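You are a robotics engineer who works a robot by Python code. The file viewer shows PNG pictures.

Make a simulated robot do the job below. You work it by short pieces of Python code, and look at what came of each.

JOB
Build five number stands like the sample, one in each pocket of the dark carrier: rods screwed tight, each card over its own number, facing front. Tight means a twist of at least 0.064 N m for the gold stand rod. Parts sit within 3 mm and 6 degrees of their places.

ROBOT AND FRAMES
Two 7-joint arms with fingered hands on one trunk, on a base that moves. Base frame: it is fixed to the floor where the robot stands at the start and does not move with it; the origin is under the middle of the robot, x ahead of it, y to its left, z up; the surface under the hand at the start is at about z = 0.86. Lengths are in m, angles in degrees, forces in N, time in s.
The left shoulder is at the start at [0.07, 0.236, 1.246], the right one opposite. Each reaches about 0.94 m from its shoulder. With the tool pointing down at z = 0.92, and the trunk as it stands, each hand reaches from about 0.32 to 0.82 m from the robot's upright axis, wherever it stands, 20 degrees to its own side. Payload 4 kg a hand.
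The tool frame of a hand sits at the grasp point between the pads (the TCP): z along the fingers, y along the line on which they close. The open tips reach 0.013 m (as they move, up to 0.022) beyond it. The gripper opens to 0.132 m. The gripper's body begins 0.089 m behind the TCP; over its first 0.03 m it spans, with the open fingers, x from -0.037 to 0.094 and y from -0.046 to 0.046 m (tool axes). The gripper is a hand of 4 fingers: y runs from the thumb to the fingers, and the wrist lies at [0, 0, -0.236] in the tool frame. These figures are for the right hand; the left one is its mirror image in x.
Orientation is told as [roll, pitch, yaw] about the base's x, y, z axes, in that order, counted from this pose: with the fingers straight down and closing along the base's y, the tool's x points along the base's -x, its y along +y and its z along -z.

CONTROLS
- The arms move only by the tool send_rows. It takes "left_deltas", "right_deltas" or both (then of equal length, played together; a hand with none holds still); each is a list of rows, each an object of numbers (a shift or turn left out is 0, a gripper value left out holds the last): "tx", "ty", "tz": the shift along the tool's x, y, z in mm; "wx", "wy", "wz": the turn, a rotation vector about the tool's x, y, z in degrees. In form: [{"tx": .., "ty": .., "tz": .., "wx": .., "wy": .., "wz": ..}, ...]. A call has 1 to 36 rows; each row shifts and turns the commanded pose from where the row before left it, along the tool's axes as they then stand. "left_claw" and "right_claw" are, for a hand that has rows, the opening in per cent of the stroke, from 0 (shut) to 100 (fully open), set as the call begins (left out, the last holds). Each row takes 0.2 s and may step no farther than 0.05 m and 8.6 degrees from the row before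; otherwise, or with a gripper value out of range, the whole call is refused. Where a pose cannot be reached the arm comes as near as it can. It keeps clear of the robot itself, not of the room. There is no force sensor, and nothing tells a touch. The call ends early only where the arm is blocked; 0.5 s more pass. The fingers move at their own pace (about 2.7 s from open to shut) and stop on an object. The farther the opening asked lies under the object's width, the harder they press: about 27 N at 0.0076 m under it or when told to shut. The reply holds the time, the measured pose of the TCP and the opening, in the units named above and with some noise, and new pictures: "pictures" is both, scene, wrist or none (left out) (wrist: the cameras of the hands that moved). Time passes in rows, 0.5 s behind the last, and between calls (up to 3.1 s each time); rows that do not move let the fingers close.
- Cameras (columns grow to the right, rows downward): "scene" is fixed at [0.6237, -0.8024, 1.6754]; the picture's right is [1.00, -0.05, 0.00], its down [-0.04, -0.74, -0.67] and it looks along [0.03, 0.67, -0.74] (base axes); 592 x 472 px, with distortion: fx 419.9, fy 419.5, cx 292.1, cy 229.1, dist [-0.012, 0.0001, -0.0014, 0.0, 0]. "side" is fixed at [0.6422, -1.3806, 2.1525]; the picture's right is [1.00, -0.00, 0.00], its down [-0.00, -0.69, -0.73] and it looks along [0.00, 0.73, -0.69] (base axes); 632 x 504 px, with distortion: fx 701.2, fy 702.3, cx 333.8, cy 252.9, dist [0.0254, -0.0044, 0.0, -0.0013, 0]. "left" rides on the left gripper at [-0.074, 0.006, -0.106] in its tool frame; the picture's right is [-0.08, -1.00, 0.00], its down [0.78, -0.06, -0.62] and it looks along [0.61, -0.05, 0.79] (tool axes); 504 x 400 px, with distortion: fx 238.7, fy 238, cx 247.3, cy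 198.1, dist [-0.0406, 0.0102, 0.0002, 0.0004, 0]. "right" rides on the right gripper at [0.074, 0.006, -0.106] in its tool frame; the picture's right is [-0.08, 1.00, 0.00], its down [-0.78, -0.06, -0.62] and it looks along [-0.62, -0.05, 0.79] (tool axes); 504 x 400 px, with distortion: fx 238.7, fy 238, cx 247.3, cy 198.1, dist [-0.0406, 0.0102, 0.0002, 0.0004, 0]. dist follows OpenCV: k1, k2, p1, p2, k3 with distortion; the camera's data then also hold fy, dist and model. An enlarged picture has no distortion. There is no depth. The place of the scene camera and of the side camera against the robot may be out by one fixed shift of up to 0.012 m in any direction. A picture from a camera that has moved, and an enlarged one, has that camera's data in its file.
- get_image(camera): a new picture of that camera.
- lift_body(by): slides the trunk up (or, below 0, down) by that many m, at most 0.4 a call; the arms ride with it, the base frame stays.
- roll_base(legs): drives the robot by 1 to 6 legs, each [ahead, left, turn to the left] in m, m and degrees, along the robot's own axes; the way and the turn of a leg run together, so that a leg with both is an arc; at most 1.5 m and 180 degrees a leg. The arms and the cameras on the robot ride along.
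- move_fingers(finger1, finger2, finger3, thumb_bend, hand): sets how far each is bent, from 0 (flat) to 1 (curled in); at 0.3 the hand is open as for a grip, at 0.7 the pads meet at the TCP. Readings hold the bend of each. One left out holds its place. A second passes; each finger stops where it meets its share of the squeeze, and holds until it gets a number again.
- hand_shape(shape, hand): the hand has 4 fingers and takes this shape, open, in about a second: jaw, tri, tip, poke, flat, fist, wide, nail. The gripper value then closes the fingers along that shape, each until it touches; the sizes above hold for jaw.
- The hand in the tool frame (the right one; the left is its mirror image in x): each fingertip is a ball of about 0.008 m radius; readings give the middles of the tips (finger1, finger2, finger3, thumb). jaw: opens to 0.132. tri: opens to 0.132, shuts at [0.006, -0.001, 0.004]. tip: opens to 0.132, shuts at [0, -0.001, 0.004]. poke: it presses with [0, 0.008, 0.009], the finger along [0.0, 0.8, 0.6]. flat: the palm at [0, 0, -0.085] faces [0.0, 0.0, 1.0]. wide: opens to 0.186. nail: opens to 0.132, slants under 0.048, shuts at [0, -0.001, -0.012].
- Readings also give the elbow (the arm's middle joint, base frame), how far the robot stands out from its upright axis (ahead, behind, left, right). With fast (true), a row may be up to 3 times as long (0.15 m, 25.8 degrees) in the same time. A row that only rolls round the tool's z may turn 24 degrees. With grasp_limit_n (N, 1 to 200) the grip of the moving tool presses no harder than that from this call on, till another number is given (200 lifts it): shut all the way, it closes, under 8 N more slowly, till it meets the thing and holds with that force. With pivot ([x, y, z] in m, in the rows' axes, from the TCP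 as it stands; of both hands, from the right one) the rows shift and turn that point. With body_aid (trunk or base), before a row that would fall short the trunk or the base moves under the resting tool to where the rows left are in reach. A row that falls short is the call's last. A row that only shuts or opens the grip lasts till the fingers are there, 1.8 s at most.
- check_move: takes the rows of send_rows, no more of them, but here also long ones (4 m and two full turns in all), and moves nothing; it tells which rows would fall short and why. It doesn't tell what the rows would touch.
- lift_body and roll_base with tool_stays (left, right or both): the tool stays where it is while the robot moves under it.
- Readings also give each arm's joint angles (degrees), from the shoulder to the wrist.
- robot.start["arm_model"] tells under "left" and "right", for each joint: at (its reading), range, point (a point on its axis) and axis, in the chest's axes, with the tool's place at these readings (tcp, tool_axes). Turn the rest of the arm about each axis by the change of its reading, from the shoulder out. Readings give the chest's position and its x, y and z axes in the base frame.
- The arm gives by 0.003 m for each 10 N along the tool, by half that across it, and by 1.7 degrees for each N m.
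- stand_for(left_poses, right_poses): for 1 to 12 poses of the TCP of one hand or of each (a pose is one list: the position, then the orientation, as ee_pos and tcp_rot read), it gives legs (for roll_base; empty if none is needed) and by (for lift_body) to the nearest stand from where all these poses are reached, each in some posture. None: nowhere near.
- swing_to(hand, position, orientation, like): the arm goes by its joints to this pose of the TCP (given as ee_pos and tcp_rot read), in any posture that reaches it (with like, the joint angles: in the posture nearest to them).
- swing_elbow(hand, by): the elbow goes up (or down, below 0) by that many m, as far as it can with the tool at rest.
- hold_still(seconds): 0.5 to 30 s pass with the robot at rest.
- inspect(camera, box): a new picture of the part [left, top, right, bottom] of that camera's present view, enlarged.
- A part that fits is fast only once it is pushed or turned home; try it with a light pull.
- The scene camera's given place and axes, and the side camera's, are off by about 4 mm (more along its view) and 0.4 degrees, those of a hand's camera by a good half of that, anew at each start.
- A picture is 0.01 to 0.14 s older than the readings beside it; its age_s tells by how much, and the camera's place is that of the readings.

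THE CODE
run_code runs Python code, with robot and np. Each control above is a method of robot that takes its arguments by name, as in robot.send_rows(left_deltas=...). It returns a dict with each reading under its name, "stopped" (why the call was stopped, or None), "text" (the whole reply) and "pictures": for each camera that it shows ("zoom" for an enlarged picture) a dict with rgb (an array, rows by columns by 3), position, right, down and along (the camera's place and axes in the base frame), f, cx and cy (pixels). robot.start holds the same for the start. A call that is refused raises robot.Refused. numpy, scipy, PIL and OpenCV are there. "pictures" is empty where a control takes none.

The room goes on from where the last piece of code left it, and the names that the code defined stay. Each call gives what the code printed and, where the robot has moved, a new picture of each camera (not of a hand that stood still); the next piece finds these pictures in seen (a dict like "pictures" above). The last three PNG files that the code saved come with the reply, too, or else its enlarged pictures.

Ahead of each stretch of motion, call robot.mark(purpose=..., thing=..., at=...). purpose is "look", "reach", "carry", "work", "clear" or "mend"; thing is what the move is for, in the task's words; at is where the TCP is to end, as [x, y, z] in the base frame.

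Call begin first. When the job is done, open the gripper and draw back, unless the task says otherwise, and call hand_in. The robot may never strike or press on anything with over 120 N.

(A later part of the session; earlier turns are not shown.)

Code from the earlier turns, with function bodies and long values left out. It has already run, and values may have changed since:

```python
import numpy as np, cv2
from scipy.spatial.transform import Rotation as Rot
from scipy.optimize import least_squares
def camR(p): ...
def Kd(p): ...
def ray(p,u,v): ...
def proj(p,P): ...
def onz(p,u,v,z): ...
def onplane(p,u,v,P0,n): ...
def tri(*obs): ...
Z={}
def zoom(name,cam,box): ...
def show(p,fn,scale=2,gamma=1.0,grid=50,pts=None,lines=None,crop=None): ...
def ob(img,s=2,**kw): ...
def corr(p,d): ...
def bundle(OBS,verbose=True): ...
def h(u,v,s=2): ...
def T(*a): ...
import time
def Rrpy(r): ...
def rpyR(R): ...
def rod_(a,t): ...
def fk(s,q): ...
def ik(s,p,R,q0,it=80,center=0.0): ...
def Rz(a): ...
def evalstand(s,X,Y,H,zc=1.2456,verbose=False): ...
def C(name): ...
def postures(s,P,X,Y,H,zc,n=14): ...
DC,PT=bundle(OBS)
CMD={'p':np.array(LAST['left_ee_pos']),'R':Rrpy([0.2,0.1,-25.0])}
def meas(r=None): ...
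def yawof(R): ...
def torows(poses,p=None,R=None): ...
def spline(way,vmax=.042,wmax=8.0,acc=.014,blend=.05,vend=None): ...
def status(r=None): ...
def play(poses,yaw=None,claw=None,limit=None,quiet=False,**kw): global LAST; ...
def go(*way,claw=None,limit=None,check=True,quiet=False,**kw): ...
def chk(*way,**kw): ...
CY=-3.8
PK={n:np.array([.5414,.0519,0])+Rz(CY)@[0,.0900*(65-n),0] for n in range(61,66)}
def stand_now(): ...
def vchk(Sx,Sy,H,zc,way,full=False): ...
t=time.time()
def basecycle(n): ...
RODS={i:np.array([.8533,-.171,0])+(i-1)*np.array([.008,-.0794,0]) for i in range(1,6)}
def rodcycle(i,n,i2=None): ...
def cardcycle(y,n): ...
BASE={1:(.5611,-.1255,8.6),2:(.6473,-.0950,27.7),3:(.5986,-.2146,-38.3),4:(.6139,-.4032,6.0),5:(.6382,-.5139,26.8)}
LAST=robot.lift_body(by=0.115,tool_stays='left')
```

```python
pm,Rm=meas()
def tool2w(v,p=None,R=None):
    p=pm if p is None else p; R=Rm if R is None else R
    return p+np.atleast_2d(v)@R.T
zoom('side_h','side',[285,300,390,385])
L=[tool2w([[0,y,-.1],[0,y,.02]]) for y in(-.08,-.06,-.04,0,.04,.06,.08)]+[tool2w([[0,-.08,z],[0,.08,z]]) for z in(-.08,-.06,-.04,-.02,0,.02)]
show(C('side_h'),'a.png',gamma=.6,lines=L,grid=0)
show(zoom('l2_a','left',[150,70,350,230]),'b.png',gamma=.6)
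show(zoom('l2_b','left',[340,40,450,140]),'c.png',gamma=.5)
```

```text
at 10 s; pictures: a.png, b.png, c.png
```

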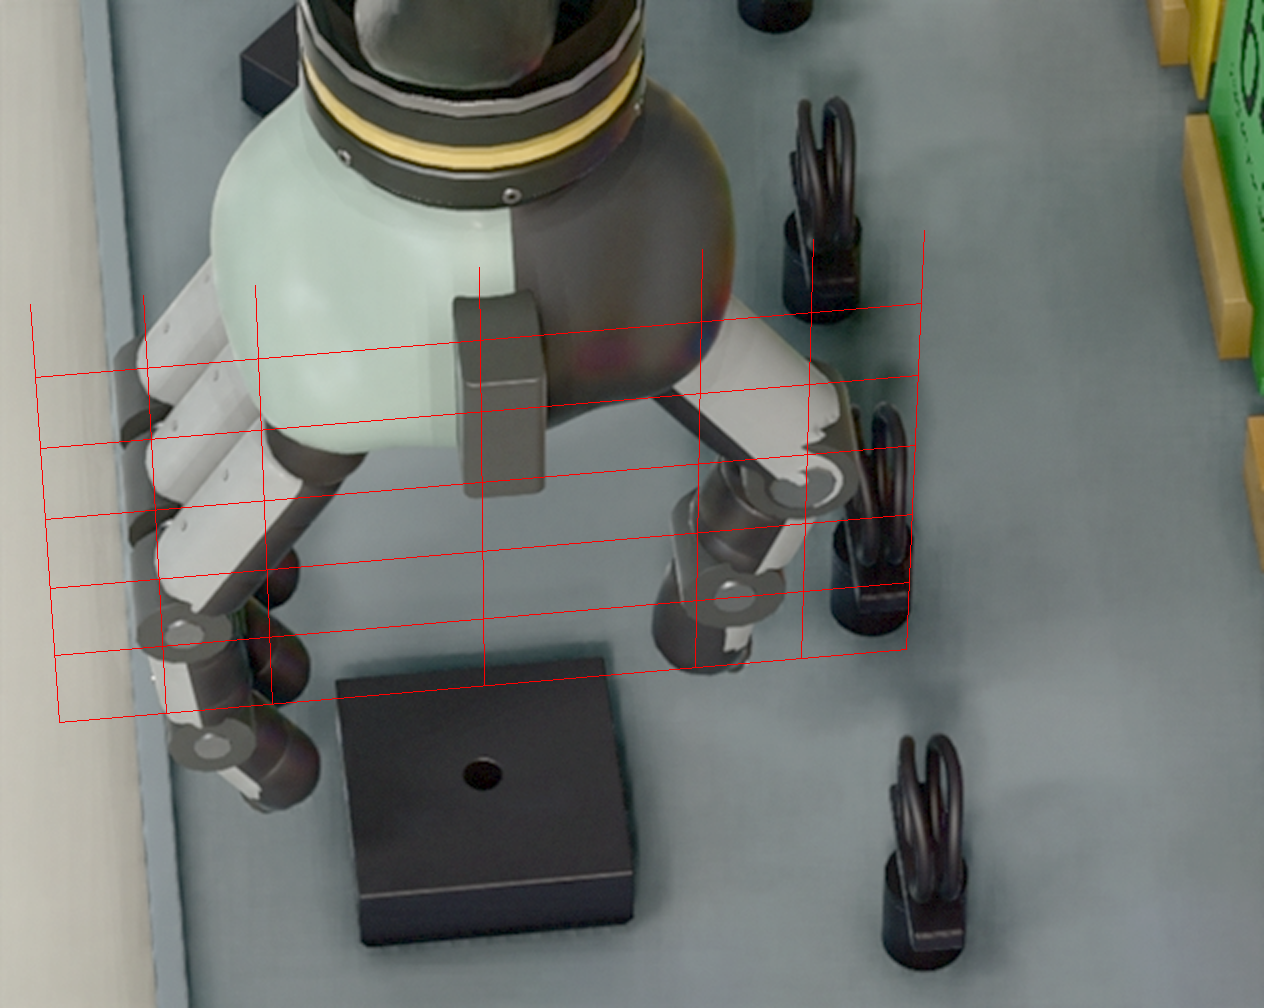

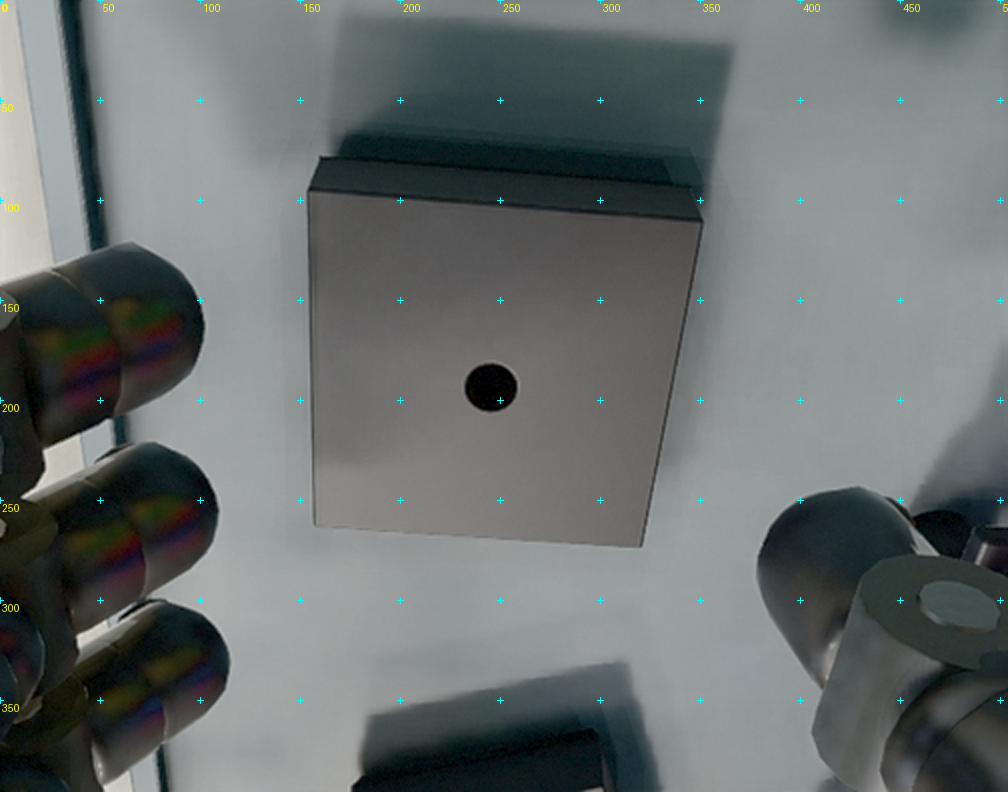

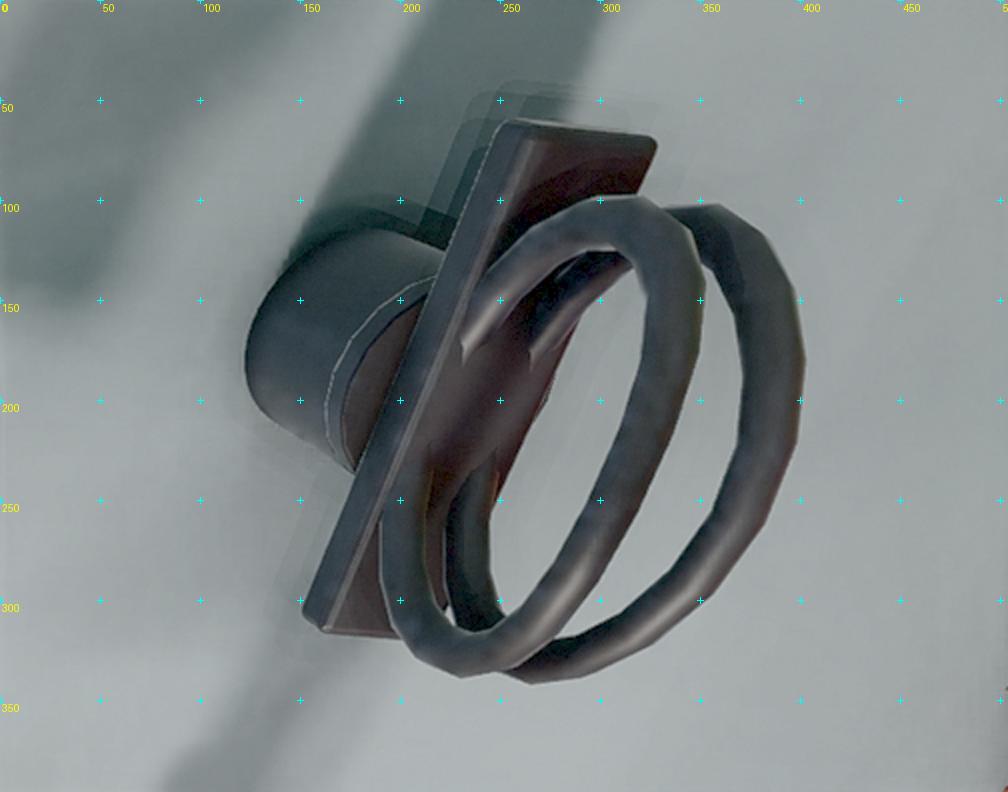

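```python
from scipy.ndimage import map_coordinates,gaussian_filter
def prep(p,g=.6,s=.8):
    im=(p['rgb'].astype(np.float32)/255)**g
    return np.stack([gaussian_filter(im[...,c],s) for c in range(3)],-1)
def edge_search(im,uv,nrm,rng_,sign=None):
    ts=np.arange(-rng_,rng_+.01,.25); X=uv[:,None,:]+ts[None,:,None]*nrm[:,None,:]
    tang=np.stack([-nrm[:,1],nrm[:,0]],1); prof=0
    for o in(-1,0,1):
        Y=X+o*tang[:,None,:]
        prof=prof+np.stack([map_coordinates(im[...,c],[Y[...,1],Y[...,0]],order=1,mode='nearest') for c in range(3)],-1)/3
    g=np.gradient(prof,axis=1)*4
    m=np.linalg.norm(g,axis=2) if sign is None else np.maximum((g*np.asarray(sign)[:,None,:]).sum(2),0)
    k=m[:,1:-1].argmax(1)+1; i=np.arange(len(k)); a,b,c=m[i,k-1],m[i,k],m[i,k+1]
    d=np.where(abs(a-2*b+c)>1e-9,.5*(a-c)/np.where(abs(a-2*b+c)>1e-9,a-2*b+c,1),0).clip(-1,1)
    H,W=im.shape[:2]; ok=(uv[:,0]>rng_+1)&(uv[:,0]<W-rng_-2)&(uv[:,1]>rng_+1)&(uv[:,1]<H-rng_-2)&(k>1)&(k<len(ts)-2)
    return ts[k]+d*.25,b*ok
def fit(model,x0,scale,pics,ranges=(10,5,2.5),prior=None,n=14,thr=.012,out=None,verbose=True):
    """model(x,k)->(pic, list of (A,B[,sign])) ; edges are 3D segments"""
    x=np.array(x0,float); scale=np.array(scale,float); ims=[prep(p) for p in pics]; tt=(np.arange(n)+.5)/n
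    def pts(x,k):
        p,E=model(x,k); A=np.array([e[0] for e in E]);B=np.array([e[1] for e in E])
        P=(A[:,None]+(B-A)[:,None]*tt[None,:,None]).reshape(-1,3); return p,P,np.repeat(B-A,n,0),E
    for rg in ranges:
        D=[]
        for k in range(len(pics)):
            p,P,dv,E=pts(x,k); uv=proj(p,P); t=proj(p,P+dv*.01)-uv; t/=np.linalg.norm(t,axis=1)[:,None]; nr=np.stack([t[:,1],-t[:,0]],1)
            sg=None
            if len(E[0])>2:
                ins=np.repeat(np.array([e[2] for e in E]),n,0); fl=np.sign(((proj(p,P+ins*.001)-uv)*nr).sum(1)); nr=nr*fl[:,None]
                sg=np.repeat(np.array([e[3] for e in E],float),n,0)
            d,w=edge_search(ims[k],uv,nr,rg,sg); ok=w>thr; D.append((uv+nr*d[:,None],nr,ok))
        def f(z):
            xx=z*scale; r=[]
            for k in range(len(pics)):
                p,P,_,_=pts(xx,k); q,nr,ok=D[k]; r.append(((proj(p,P)-q)*nr).sum(1)[ok])
            if prior is not None: r.append((xx-np.array(x0))/np.array(prior))
            return np.concatenate(r)
        s=least_squares(f,x/scale,loss='cauchy',f_scale=max(.6,rg/4)); x=s.x*scale
    if verbose: print('  fit: n',[int(d[2].sum()) for d in D],'median px',np.median(abs(s.fun)).round(2))
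    if out:
        for k,fn in enumerate(out if isinstance(out,list) else[out]):
            if fn: p,E=model(x,k); show(p,fn,scale=1.5,gamma=.6,grid=0,lines=[np.array(e[:2]) for e in E])
    return x
def sq(c,yaw,a,b=None,trim=.08):
    b=b or a; R=Rz(yaw) if np.isscalar(yaw) else yaw; Q=np.array(c)+np.array([[-a,b,0],[a,b,0],[a,-b,0],[-a,-b,0]])/2@R.T
    return [(Q[i]+(Q[(i+1)%4]-Q[i])*trim,Q[(i+1)%4]-(Q[(i+1)%4]-Q[i])*trim) for i in range(4)]
def zoom_at(name,cam,P,size,corrected=True):
    p=robot.get_image(camera=cam)['pictures'][cam]
    if cam in('scene','side'): p=corr(p,DC[cam])
    H,W=p['rgb'].shape[:2]; u,v=proj(p,P)[0]; w=max(size*p['f']/((np.array(P)-p['position'])@p['along']),W/6); hh=w*H/W
    u=np.clip(u,w/2,W-w/2); v=np.clip(v,hh/2,H-hh/2)
    zoom(name,cam,[u-w/2,v-hh/2,u+w/2,v+hh/2]); return C(name)
def fit_base(p,b,free_z=False,out=None):
    m=lambda x,k:(p,sq([x[0],x[1],x[3]],x[2],.051))
    return fit(m,[*b,.8842],[.001,.001,1,.001],[p],prior=[.02,.02,20,.02 if free_z else 1e-5],out=out)
p=Z['l2_a']
print(fit_base(p,BASE[4]),fit_base(p,BASE[4],True,out='a.png'), onz(p,*h(491,387),.8842))
print('cam in tool',Rm.T@(p['position']-pm),Rm.T@p['along'],Rm.T@p['right'])
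for r_ in[robot.start]:
    a,B=meas(r_); q=r_['pictures']['left']; print(B.T@(q['position']-a),B.T@q['along'],B.T@q['right'])
```

```text
fit: n [56] median px 0.43
  fit: n [56] median px 0.26
[ 0.6136 -0.4039  5.9543  0.8842] [ 0.6135 -0.4037  5.9526  0.8847] [ 0.6135 -0.4037  0.8842]
cam in tool [-0.0723  0.0064 -0.1057] [ 0.6153 -0.0452  0.7869] [-0.0758 -0.9971  0.002 ]
[-0.075   0.0053 -0.1053] [ 0.6152 -0.049   0.7868] [-0.077 -0.997 -0.002]
at 10 s; pictures: a.png
```

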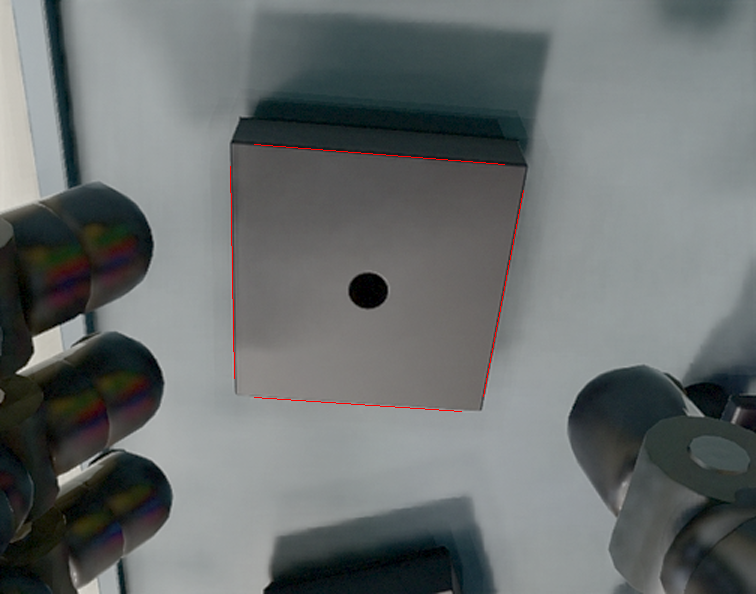

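```python
a_=np.array([.6153,-.0470,.7869]);a_/=np.linalg.norm(a_); r_=np.cross(a_,[0,0,1.]); r_/=np.linalg.norm(r_)
RCT=np.array([r_,np.cross(a_,r_),a_]); PCT=np.array([-.0738,.0057,-.1058]); print(RCT)
def camtool(p=None):
    p=p or robot.get_image(camera='left')['pictures']['left']
    R=camR(p).T@RCT; return np.array(p['position'])-R@PCT,R
def cstat():
    p,R=camtool(); print('  cam-derived tcp',p,'err mm',((p-CMD['p'])*1000).round(1),'deg',np.degrees(Rot.from_matrix(R@CMD['R'].T).as_rotvec()).round(2)); return p,R
cstat()
def wait(n=1,**kw): return play([(CMD['p'],CMD['R'])]*n,**kw)
go(([.6136,-.4037,.8857],96),vmax=.02,acc=.008,vend=.003); cstat()
wait(1,claw=25,limit=18); cstat()
print(LAST['left_fingertips'],LAST['left_bend'])
show(zoom('l3_a','left',[130,100,370,290]),'a.png',gamma=.6,scale=1.5)
```

```text
[[-0.0762 -0.9971  0.    ]
 [ 0.7846 -0.0599 -0.6171]
 [ 0.6153 -0.047   0.7869]]
  cam-derived tcp [ 0.6138 -0.404   0.9296] err mm [-0.1 -0.8 -0.4] deg [0.08 0.12 0.18]
t 11.7 pos [ 0.6133 -0.4045  0.8868] rot [0.1, -0.1, 96.2] err mm [-0.3 -0.8  1.1] deg [0.09 0.11 0.2 ] gap 0.0632 
  q [86.7, 29.5, -115.8, 98.5, -63.2, -6.8, 9.2] elbow [0.6176, -0.1512, 1.332] chest z 1.3628 stopped None
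  cam-derived tcp [ 0.6134 -0.405   0.8865] err mm [-0.2 -1.3  0.8] deg [0.09 0.07 0.23]
t 13.0 pos [ 0.6132 -0.4045  0.8864] rot [0.0, -0.1, 96.2] err mm [-0.4 -0.8  0.7] deg [0.1  0.01 0.2 ] gap 0.0468 
  q [86.6, 29.6, -115.8, 98.5, -63.1, -6.8, 9.2] elbow [0.6191, -0.1535, 1.3328] chest z 1.3627 stopped None
  cam-derived tcp [ 0.6133 -0.405   0.8861] err mm [-0.3 -1.3  0.4] deg [0.07 0.08 0.26]
[[-0.0233, 0.0308, 0.0049], [0.0001, 0.0305, 0.0047], [0.0224, 0.031, 0.0049], [0.0004, -0.0335, 0.0028]] [0.56, 0.56, 0.56, 0.55]
at 13 s; pictures: scene, left, side, a.png
```

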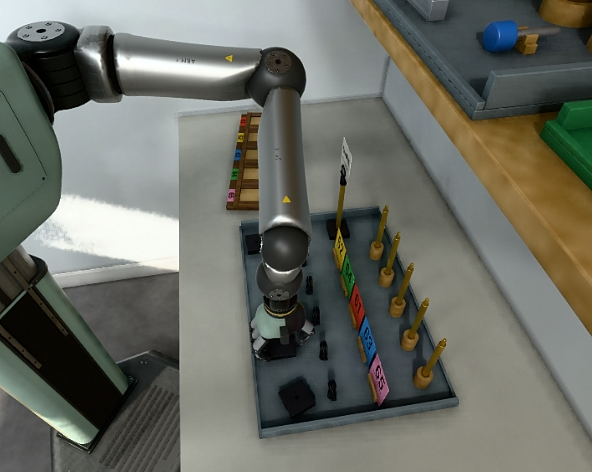

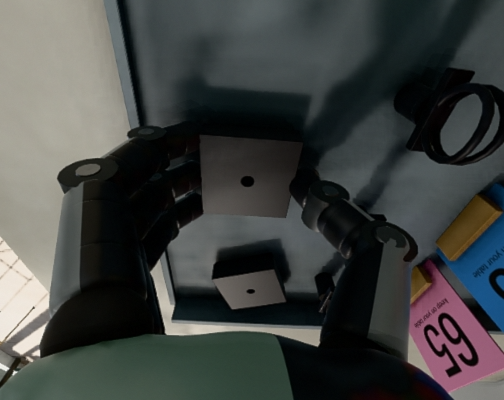

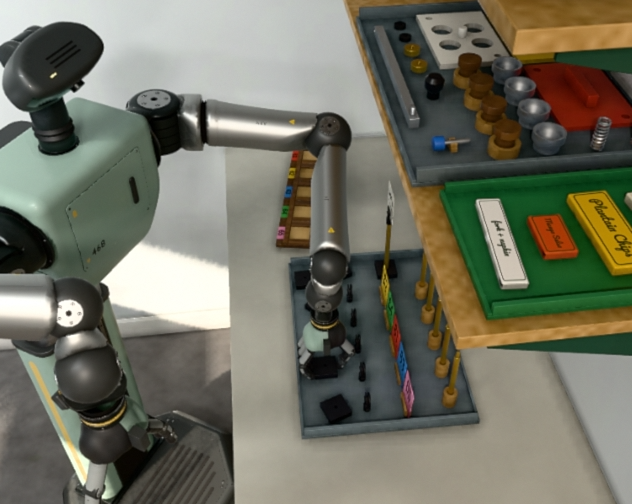

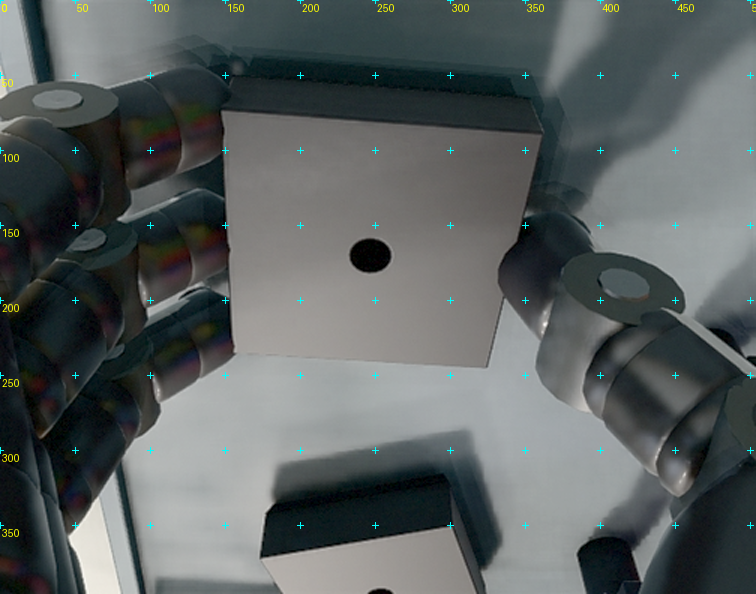

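```python
def toolcam(p):
    """the same picture with the camera given in the tool frame"""
    q=dict(p); q['position']=PCT; q['right'],q['down'],q['along']=RCT; return q
def inhand_base(p,out=None,x0=None):
    q=toolcam(p)
    def m(x,k):
        R=Rot.from_rotvec(np.radians(x[3:6])).as_matrix(); return q,sq(x[:3],R,.051,trim=.05)
    return fit(m,x0 if x0 is not None else[-.001,0,.0015,0,0,0],[.001]*3+[1]*3,[p],prior=[.01,.01,.005,5,5,5],out=out)
print('in hand',inhand_base(Z['l3_a']))
robot.mark(purpose='carry',thing='black base',at=[*PK[61][:2],.895])
go(([.6136,-.4037,.95],96),([.60,-.1,.955],130),([PK[61][0],PK[61][1],.95],176.2),([PK[61][0],PK[61][1],.925],176.2)); cstat()
show(zoom('l4_a','left',[100,60,400,300]),'a.png',gamma=.6)
print('in hand',inhand_base(Z['l4_a']))
```

```text
fit: n [53] median px 0.14
in hand [-0.0002 -0.      0.0032  0.4456  0.0897 -0.1773]
t 19.0 pos [0.5664 0.4129 0.9272] rot [0.0, 0.0, 176.2] err mm [1.1 1.8 2.2] deg [0. 0. 0.] gap 0.0468 
  q [75.6, 94.8, -128.8, 38.6, -50.9, 39.5, -20.8] elbow [0.4086, 0.1699, 1.3396] chest z 1.3576 stopped None
  cam-derived tcp [0.5653 0.4118 0.9262] err mm [0.  0.7 1.2] deg [ 0.12 -0.08  0.16]
  fit: n [53] median px 0.27
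in hand [-0.0003 -0.0002  0.0034 -0.0123 -1.0726 -0.0426]
at 19 s; pictures: scene, left, side, a.png
```

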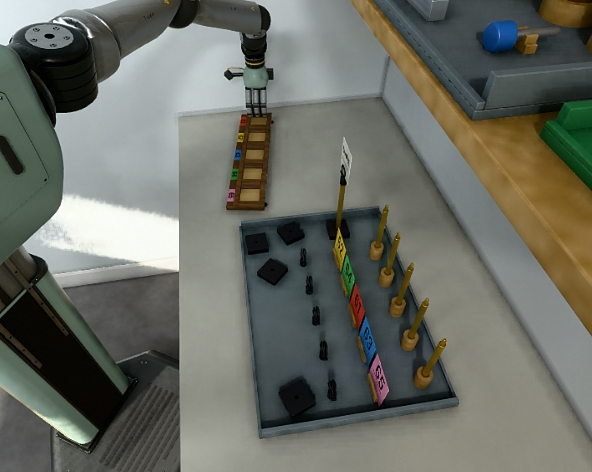

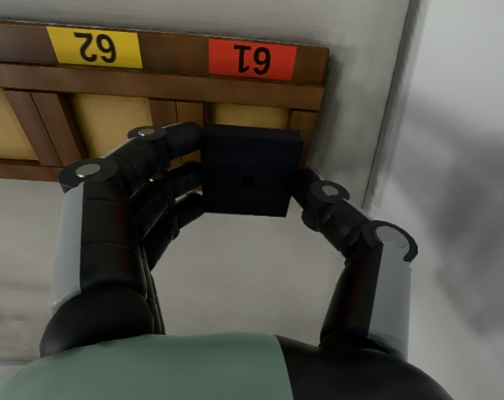

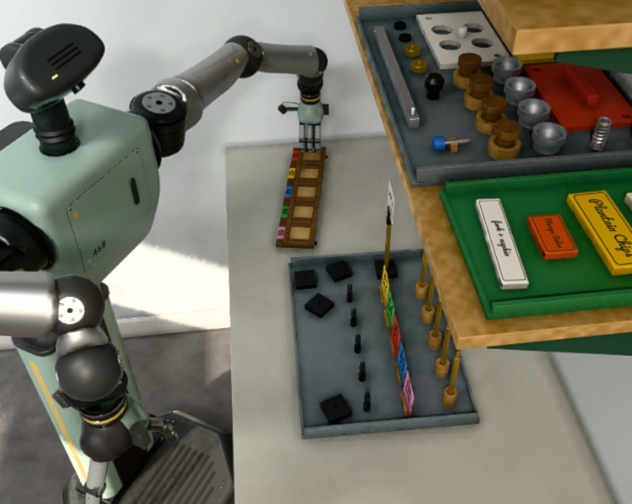

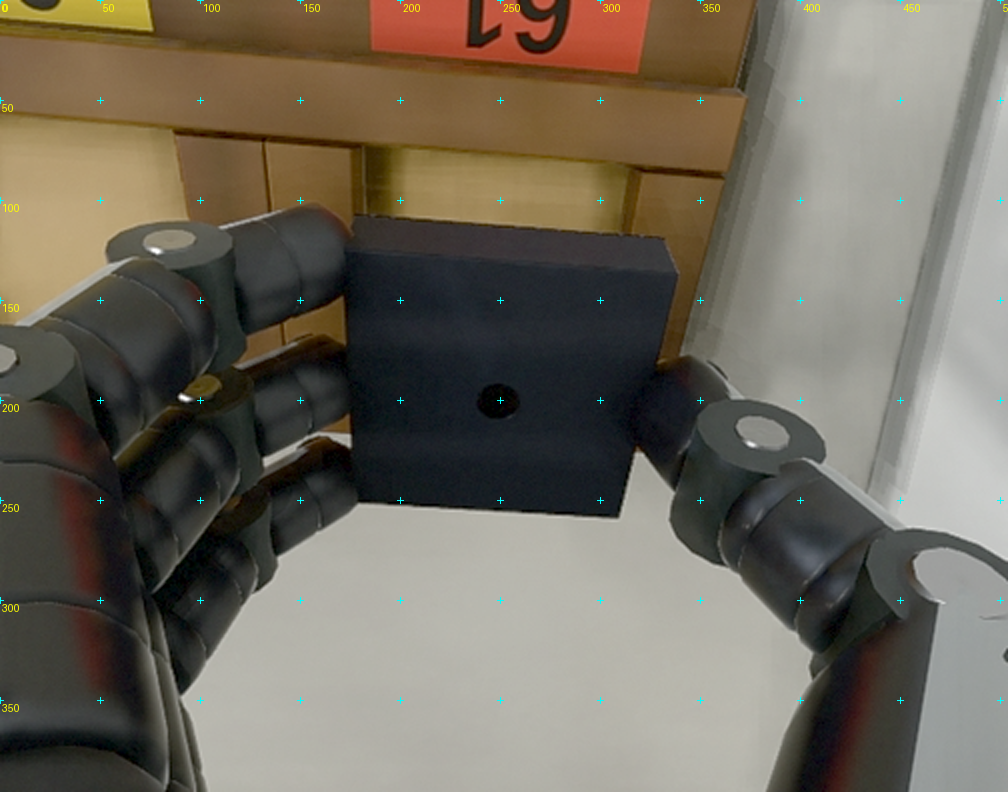

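```python
CAR=np.array([*PK[63][:2],CY,.8753])
def carrier_edges(x,labels,bars=(),inner=-.0462,outer=-.061):
    R=Rz(x[2]); o=np.array([x[0],x[1],x[3]]); E=[]; W=lambda a,b,c=0:o+R@[a,b,c]
    for n in labels:
        y=.09*(63-n)
        E+=[(W(outer+.001,y+.025),W(inner-.003,y+.025)),(W(outer+.001,y-.025),W(inner-.003,y-.025)),(W(outer,y-.023),W(outer,y+.023))]
    for n in bars:
        y=.09*(63-n)
        E+=[(W(-.0283,y-.024,.0061),W(-.0283,y+.024,.0061))]
    return E
p=zoom('l4_b','left',[30,0,350,160])
m=lambda x,k:(p,carrier_edges(x,[61,62]))
x=fit(m,CAR,[.001,.001,1,.001],[p],prior=[.02,.02,5,.02]); print(x,CAR)
x2=fit(m,CAR,[.001,.001,1,.001],[p],prior=[.02,.02,5,1e-5]); print(x2)
E=carrier_edges(x,[61,62],[61,62])+sum([sq(np.r_[x[:2],x[3]+.0061]+Rz(x[2])@[0,.09*(63-n),0],x[2],.0566,trim=0) for n in(61,62)],[])
show(p,'a.png',scale=2.5,gamma=.6,grid=0,lines=[np.array(e) for e in E],crop=(0,0,504,260))
print('P61',x[:2]+(Rz(x[2])@[0,.18,0])[:2],x2[:2]+(Rz(x2[2])@[0,.18,0])[:2])
```

```text
fit: n [84] median px 0.17
[ 0.5533  0.2311 -3.2788  0.873 ] [ 0.5533  0.2315 -3.8     0.8753]
  fit: n [66] median px 0.47
[ 0.5532  0.2313 -3.264   0.8753]
P61 [0.5636 0.4108] [0.5635 0.411 ]
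at 19 s; pictures: a.png
```

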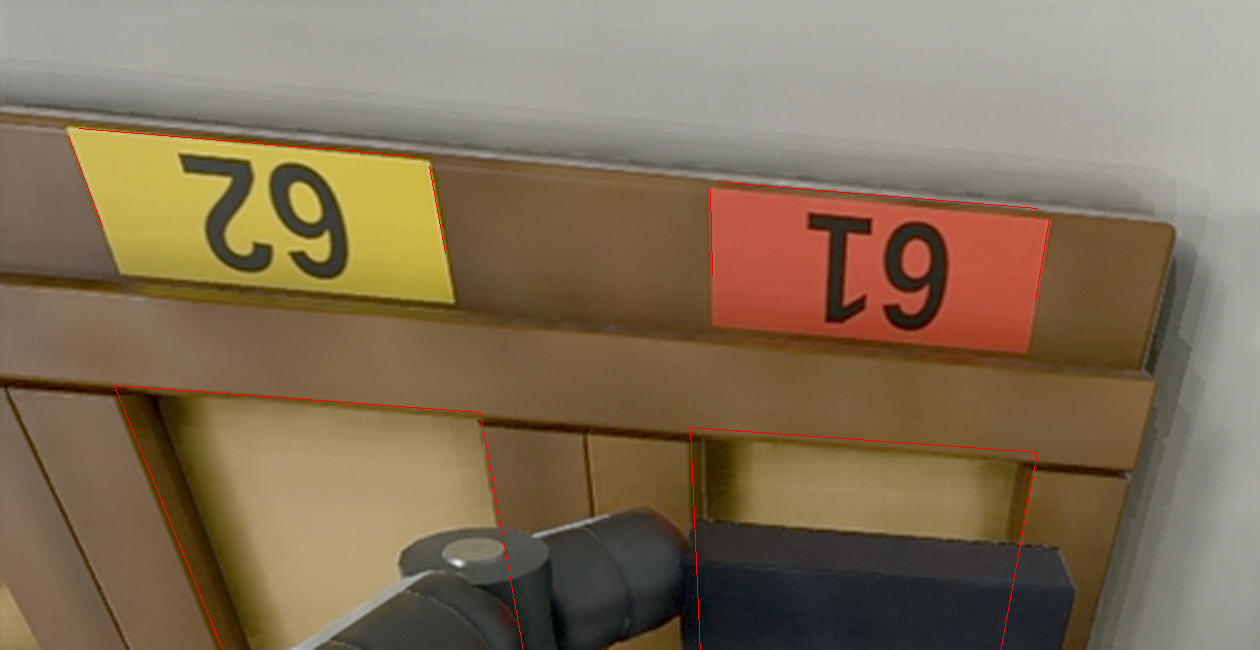

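```python
LCOL={61:[1,-.15,.1],62:[.7,.7,0],63:[-.3,.4,.85],64:[-.3,.9,.3],65:[.6,.45,.65]}
def carrier_edges(x,labels,inner=-.0468,outer=-.0605,use_inner=False):
    R=Rz(x[2]); o=np.array([x[0],x[1],x[3]]); E=[]; W=lambda a,b,c=0:o+R@[a,b,c]
    for n in labels:
        y=.09*(63-n); c=np.array(LCOL[n])/np.linalg.norm(LCOL[n])
        E+=[(W(outer+.001,y+.025),W(inner-.003,y+.025),R@[0,-1,0],c),(W(outer+.001,y-.025),W(inner-.003,y-.025),R@[0,1,0],c),(W(outer,y-.023),W(outer,y+.023),R@[1,0,0],c)]
    return E
m=lambda x,k:(p,carrier_edges(x,[61,62]))
x=fit(m,CAR,[.001,.001,1,.001],[p],prior=[.02,.02,5,.02]); print(x,CAR)
E=carrier_edges(x,[61,62])+sum([sq(np.r_[x[:2],x[3]+.0061]+Rz(x[2])@[0,.09*(63-n),0],x[2],.0566,trim=0) for n in(61,62)],[])
show(p,'a.png',scale=2.5,gamma=.6,grid=0,lines=[np.array(e[:2]) for e in E],crop=(0,0,504,260))
print('P61',x[:2]+(Rz(x[2])@[0,.18,0])[:2])
q=zoom_at('sc_61','scene',[.565,.411,.9],.2); 
pm,Rm=camtool()
E=sq(tool2w([-.0003,-.0002,.0033])[0],Rm,.051,trim=0)+sq(tool2w([-.0003,-.0002,.0173])[0],Rm,.051,trim=0)+sum([sq([*PK[n][:2],.8814],CY,.0566,trim=0) for n in(61,62)],[])
show(q,'b.png',gamma=.6,grid=0,lines=[np.array(e[:2]) for e in E],crop=(150,100,450,380),scale=3)
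```

```text
fit: n [84] median px 0.12
[ 0.552   0.2307 -3.8143  0.873 ] [ 0.5533  0.2315 -3.8     0.8753]
P61 [0.564  0.4103]
at 19 s; pictures: a.png, b.png
```

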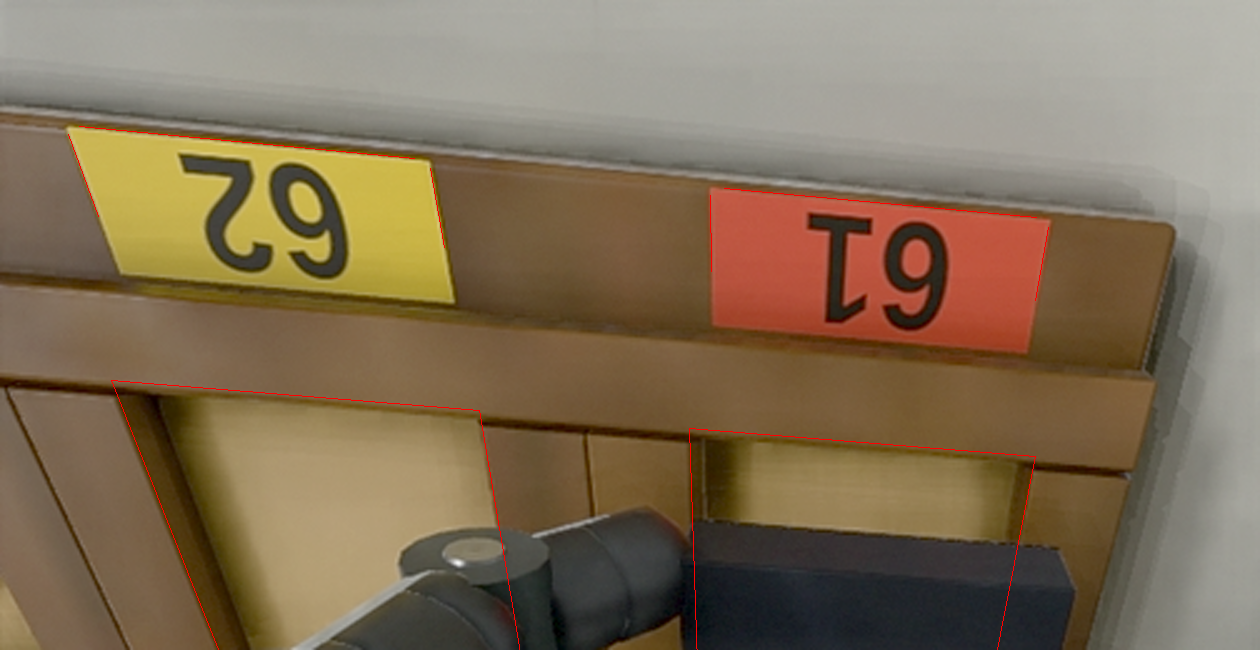

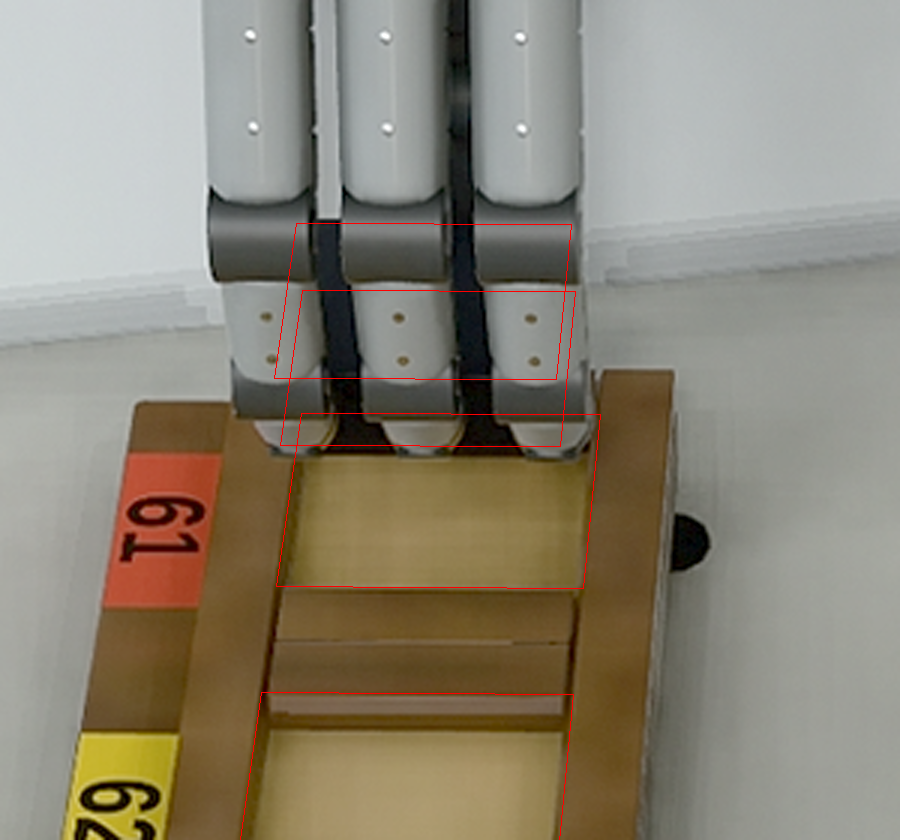

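```python
go(([.5648,.4099,.8922],176.1),vmax=.012,acc=.006,vend=.002); cstat()
p=zoom('l5_a','left',[130,10,370,240])
print('in hand',inhand_base(p))
x=fit(lambda x,k:(p,carrier_edges(x,[61])),CAR,[.001,.001,1,.001],[p],prior=[.02,.02,5,.02]); print(x)
show(p,'a.png',gamma=.55)
```

```text
t 20.4 pos [0.565  0.4103 0.8975] rot [0.1, 0.3, 176.3] err mm [0.2 0.4 5.3] deg [-0.12 -0.29  0.2 ] gap 0.0471 
  q [72.8, 92.5, -139.8, 41.1, -32.9, 44.8, -5.2] elbow [0.4136, 0.1658, 1.3352] chest z 1.3594 stopped None
  cam-derived tcp [0.5644 0.41   0.8971] err mm [-0.4  0.1  4.9] deg [-0.07 -0.17  0.21]
  fit: n [45] median px 0.34
in hand [ 0.0003 -0.0005  0.0018 -1.0477  4.1741  1.1828]
  fit: n [42] median px 0.12
[ 0.552   0.231  -3.9953  0.8738]
at 20 s; pictures: scene, left, side, a.png
```

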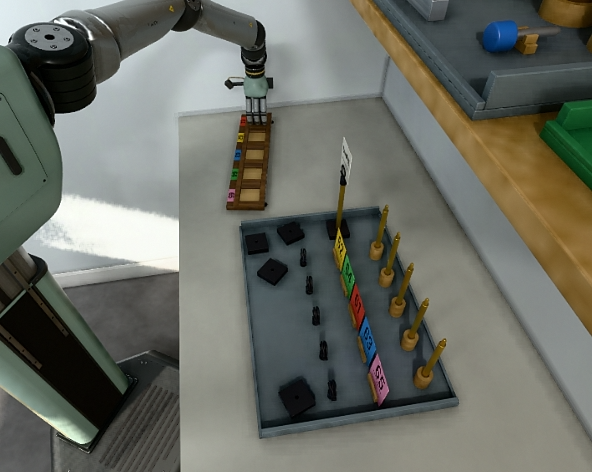

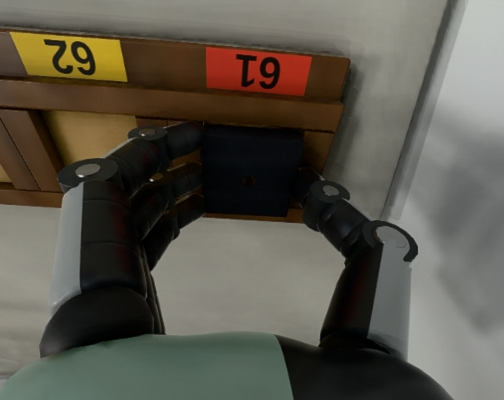

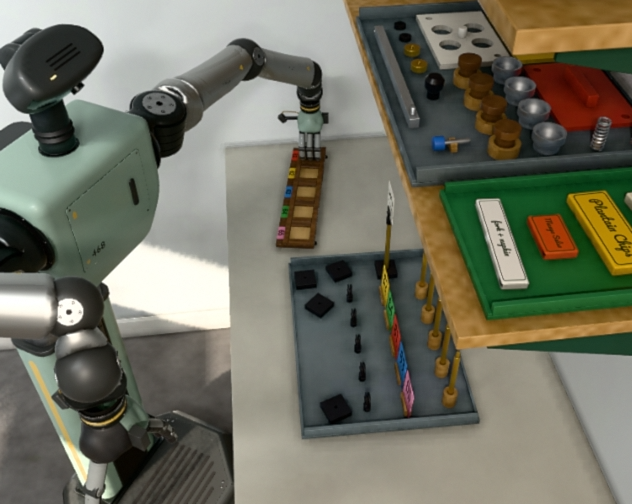

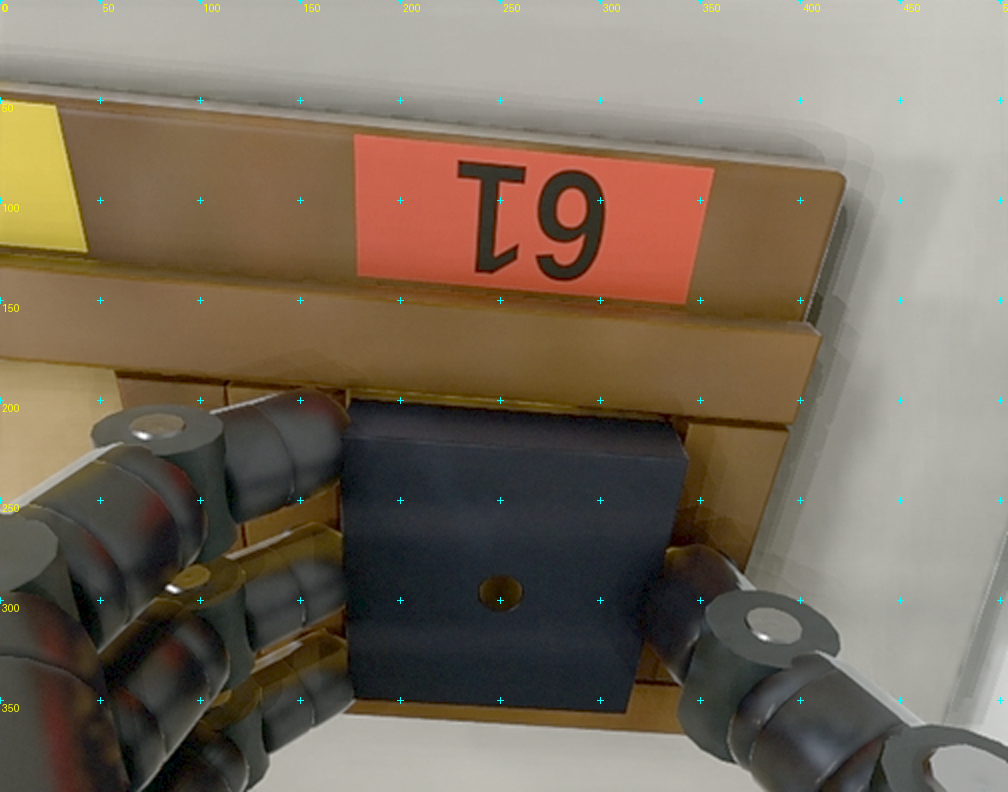

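```python
p=zoom('l5_b','left',[190,100,320,225]); show(p,'a.png',gamma=.5)
q=zoom_at('sc_61','scene',[.565,.411,.89],.2); show(q,'b.png',gamma=.5,grid=0,crop=(200,150,400,320),scale=5)
q=zoom_at('side_61','side',[.565,.411,.89],.2); show(q,'c.png',gamma=.5,grid=0,crop=(220,160,420,330),scale=5)
print(LAST['left_fingertips'])
```

```text
[[-0.0224, 0.0299, 0.0052], [0.0002, 0.0308, 0.0045], [0.0228, 0.0301, 0.0052], [-0.0002, -0.0343, 0.0029]]
at 20 s; pictures: a.png, b.png, c.png
```

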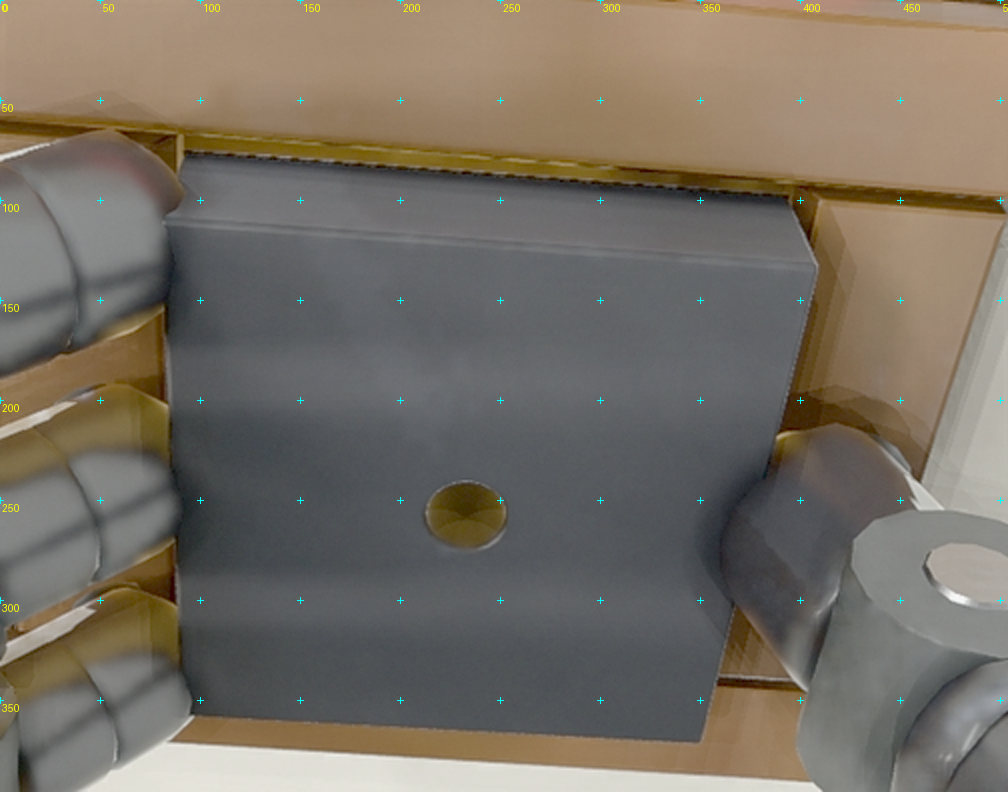

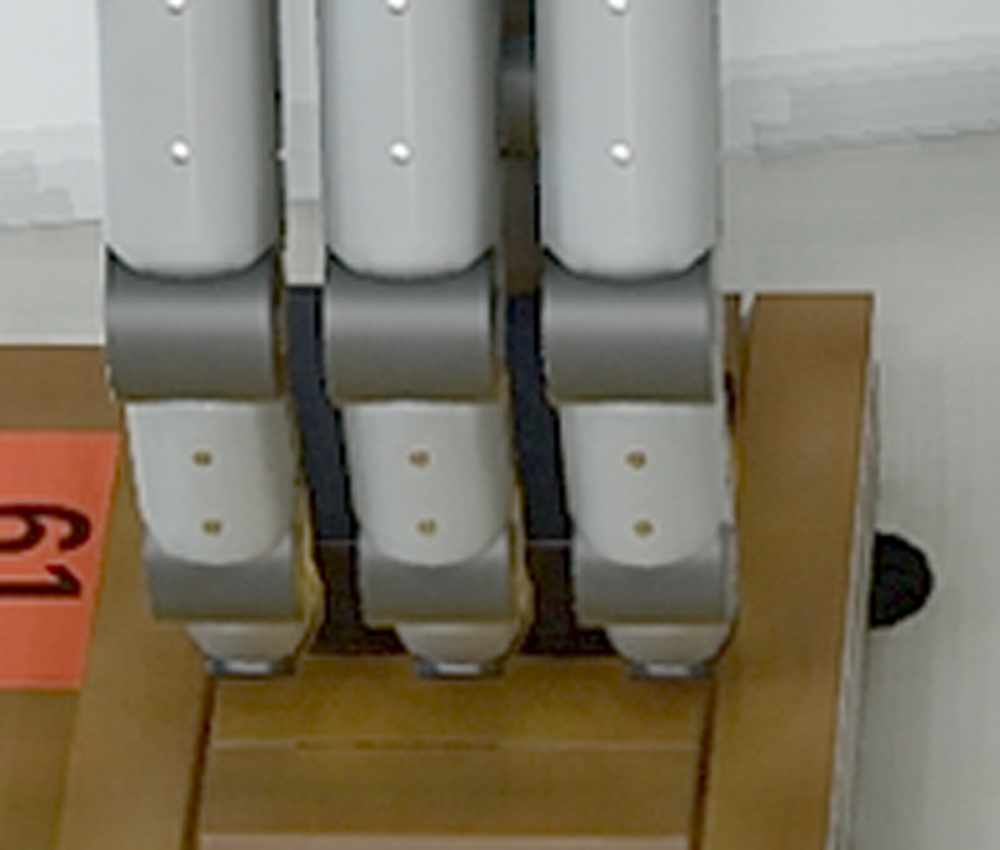

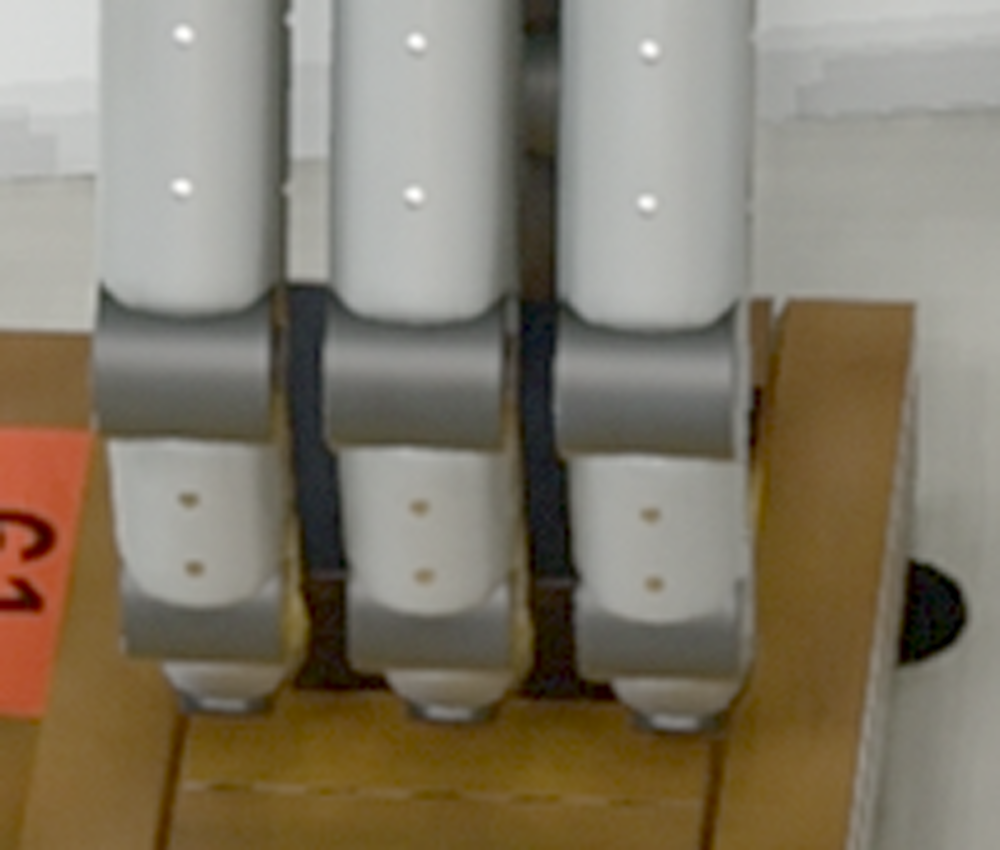

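```python
robot.mark(purpose='clear',thing='black base',at=[.5648,.4099,.897])
play([(np.array([.5648,.4099,.896]),CMD['R']),(np.array([.5648,.4099,.8965]),CMD['R'])],claw=46); cstat()
p=zoom('l6_a','left',[130,10,370,240])
def fit_seated(p,n,out=None):
    x=fit(lambda x,k:(p,carrier_edges(x,[n])),CAR,[.001,.001,1,.001],[p],prior=[.02,.02,5,.02],verbose=False)
    c=np.r_[x[:2],x[3]+.014]+Rz(x[2])@[0,.09*(63-n),0]
    b=fit(lambda x,k:(p,sq(x[:3],Rot.from_rotvec(np.radians(x[3:6])).as_matrix(),.051)),[*c,0,0,x[2]],[.001]*3+[1]*3,[p],ranges=(7,4,2),prior=[.01,.01,.01,5,5,5],out=out)
    print('carrier',x,'pocket',c,'\nbase',b,'offset mm',((b[:3]-c)*1000).round(1)); return x,b
fit_seated(p,61,'a.png')
```

```text
t 21.3 pos [0.5633 0.4116 0.8976] rot [-0.1, 0.0, 176.2] err mm [-1.5  1.7  1.1] deg [ 0.1  -0.01  0.1 ] gap 0.0522 
  q [73.2, 93.2, -137.8, 41.6, -35.9, 43.3, -7.8] elbow [0.4121, 0.1633, 1.3337] chest z 1.3567 stopped None
  cam-derived tcp [0.5635 0.4087 0.8978] err mm [-1.3 -1.2  1.3] deg [0.11 0.03 0.22]
  fit: n [48] median px 0.3
carrier [ 0.5526  0.2294 -3.9106  0.8739] pocket [0.5649 0.409  0.8879] 
base [ 0.5626  0.4098  0.893  -0.6452 -1.0562 -4.4317] offset mm [-2.3  0.8  5. ]
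at 21 s; pictures: scene, left, side, a.png
```

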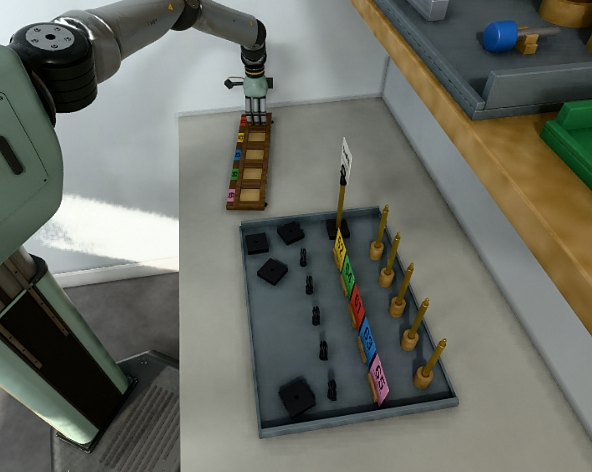

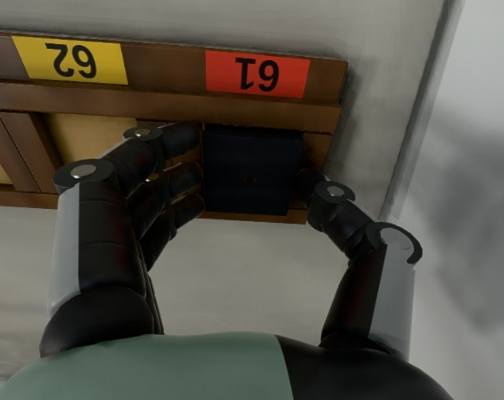

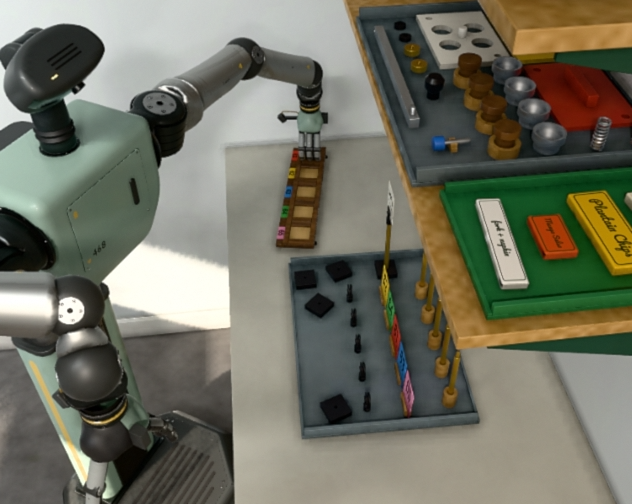

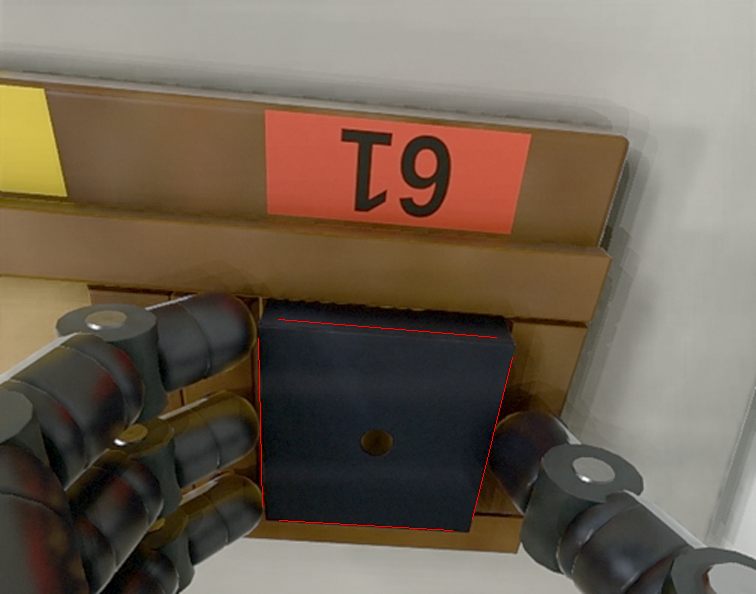

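```python
p=zoom('l6_b','left',[130,10,370,240]); fit_seated(p,61,'a.png'); cstat()
q=zoom_at('sc_61','scene',[.565,.411,.89],.2); show(q,'b.png',gamma=.5,grid=0,crop=(200,150,400,320),scale=4)
```

```text
fit: n [50] median px 0.2
carrier [ 0.5526  0.2294 -3.9102  0.8739] pocket [0.5649 0.409  0.8879] 
base [ 0.5634  0.4096  0.8929  0.2046  0.8256 -4.1768] offset mm [-1.4  0.6  5. ]
  cam-derived tcp [0.5635 0.4087 0.8978] err mm [-1.3 -1.2  1.3] deg [0.11 0.03 0.22]
at 21 s; pictures: a.png, b.png
```

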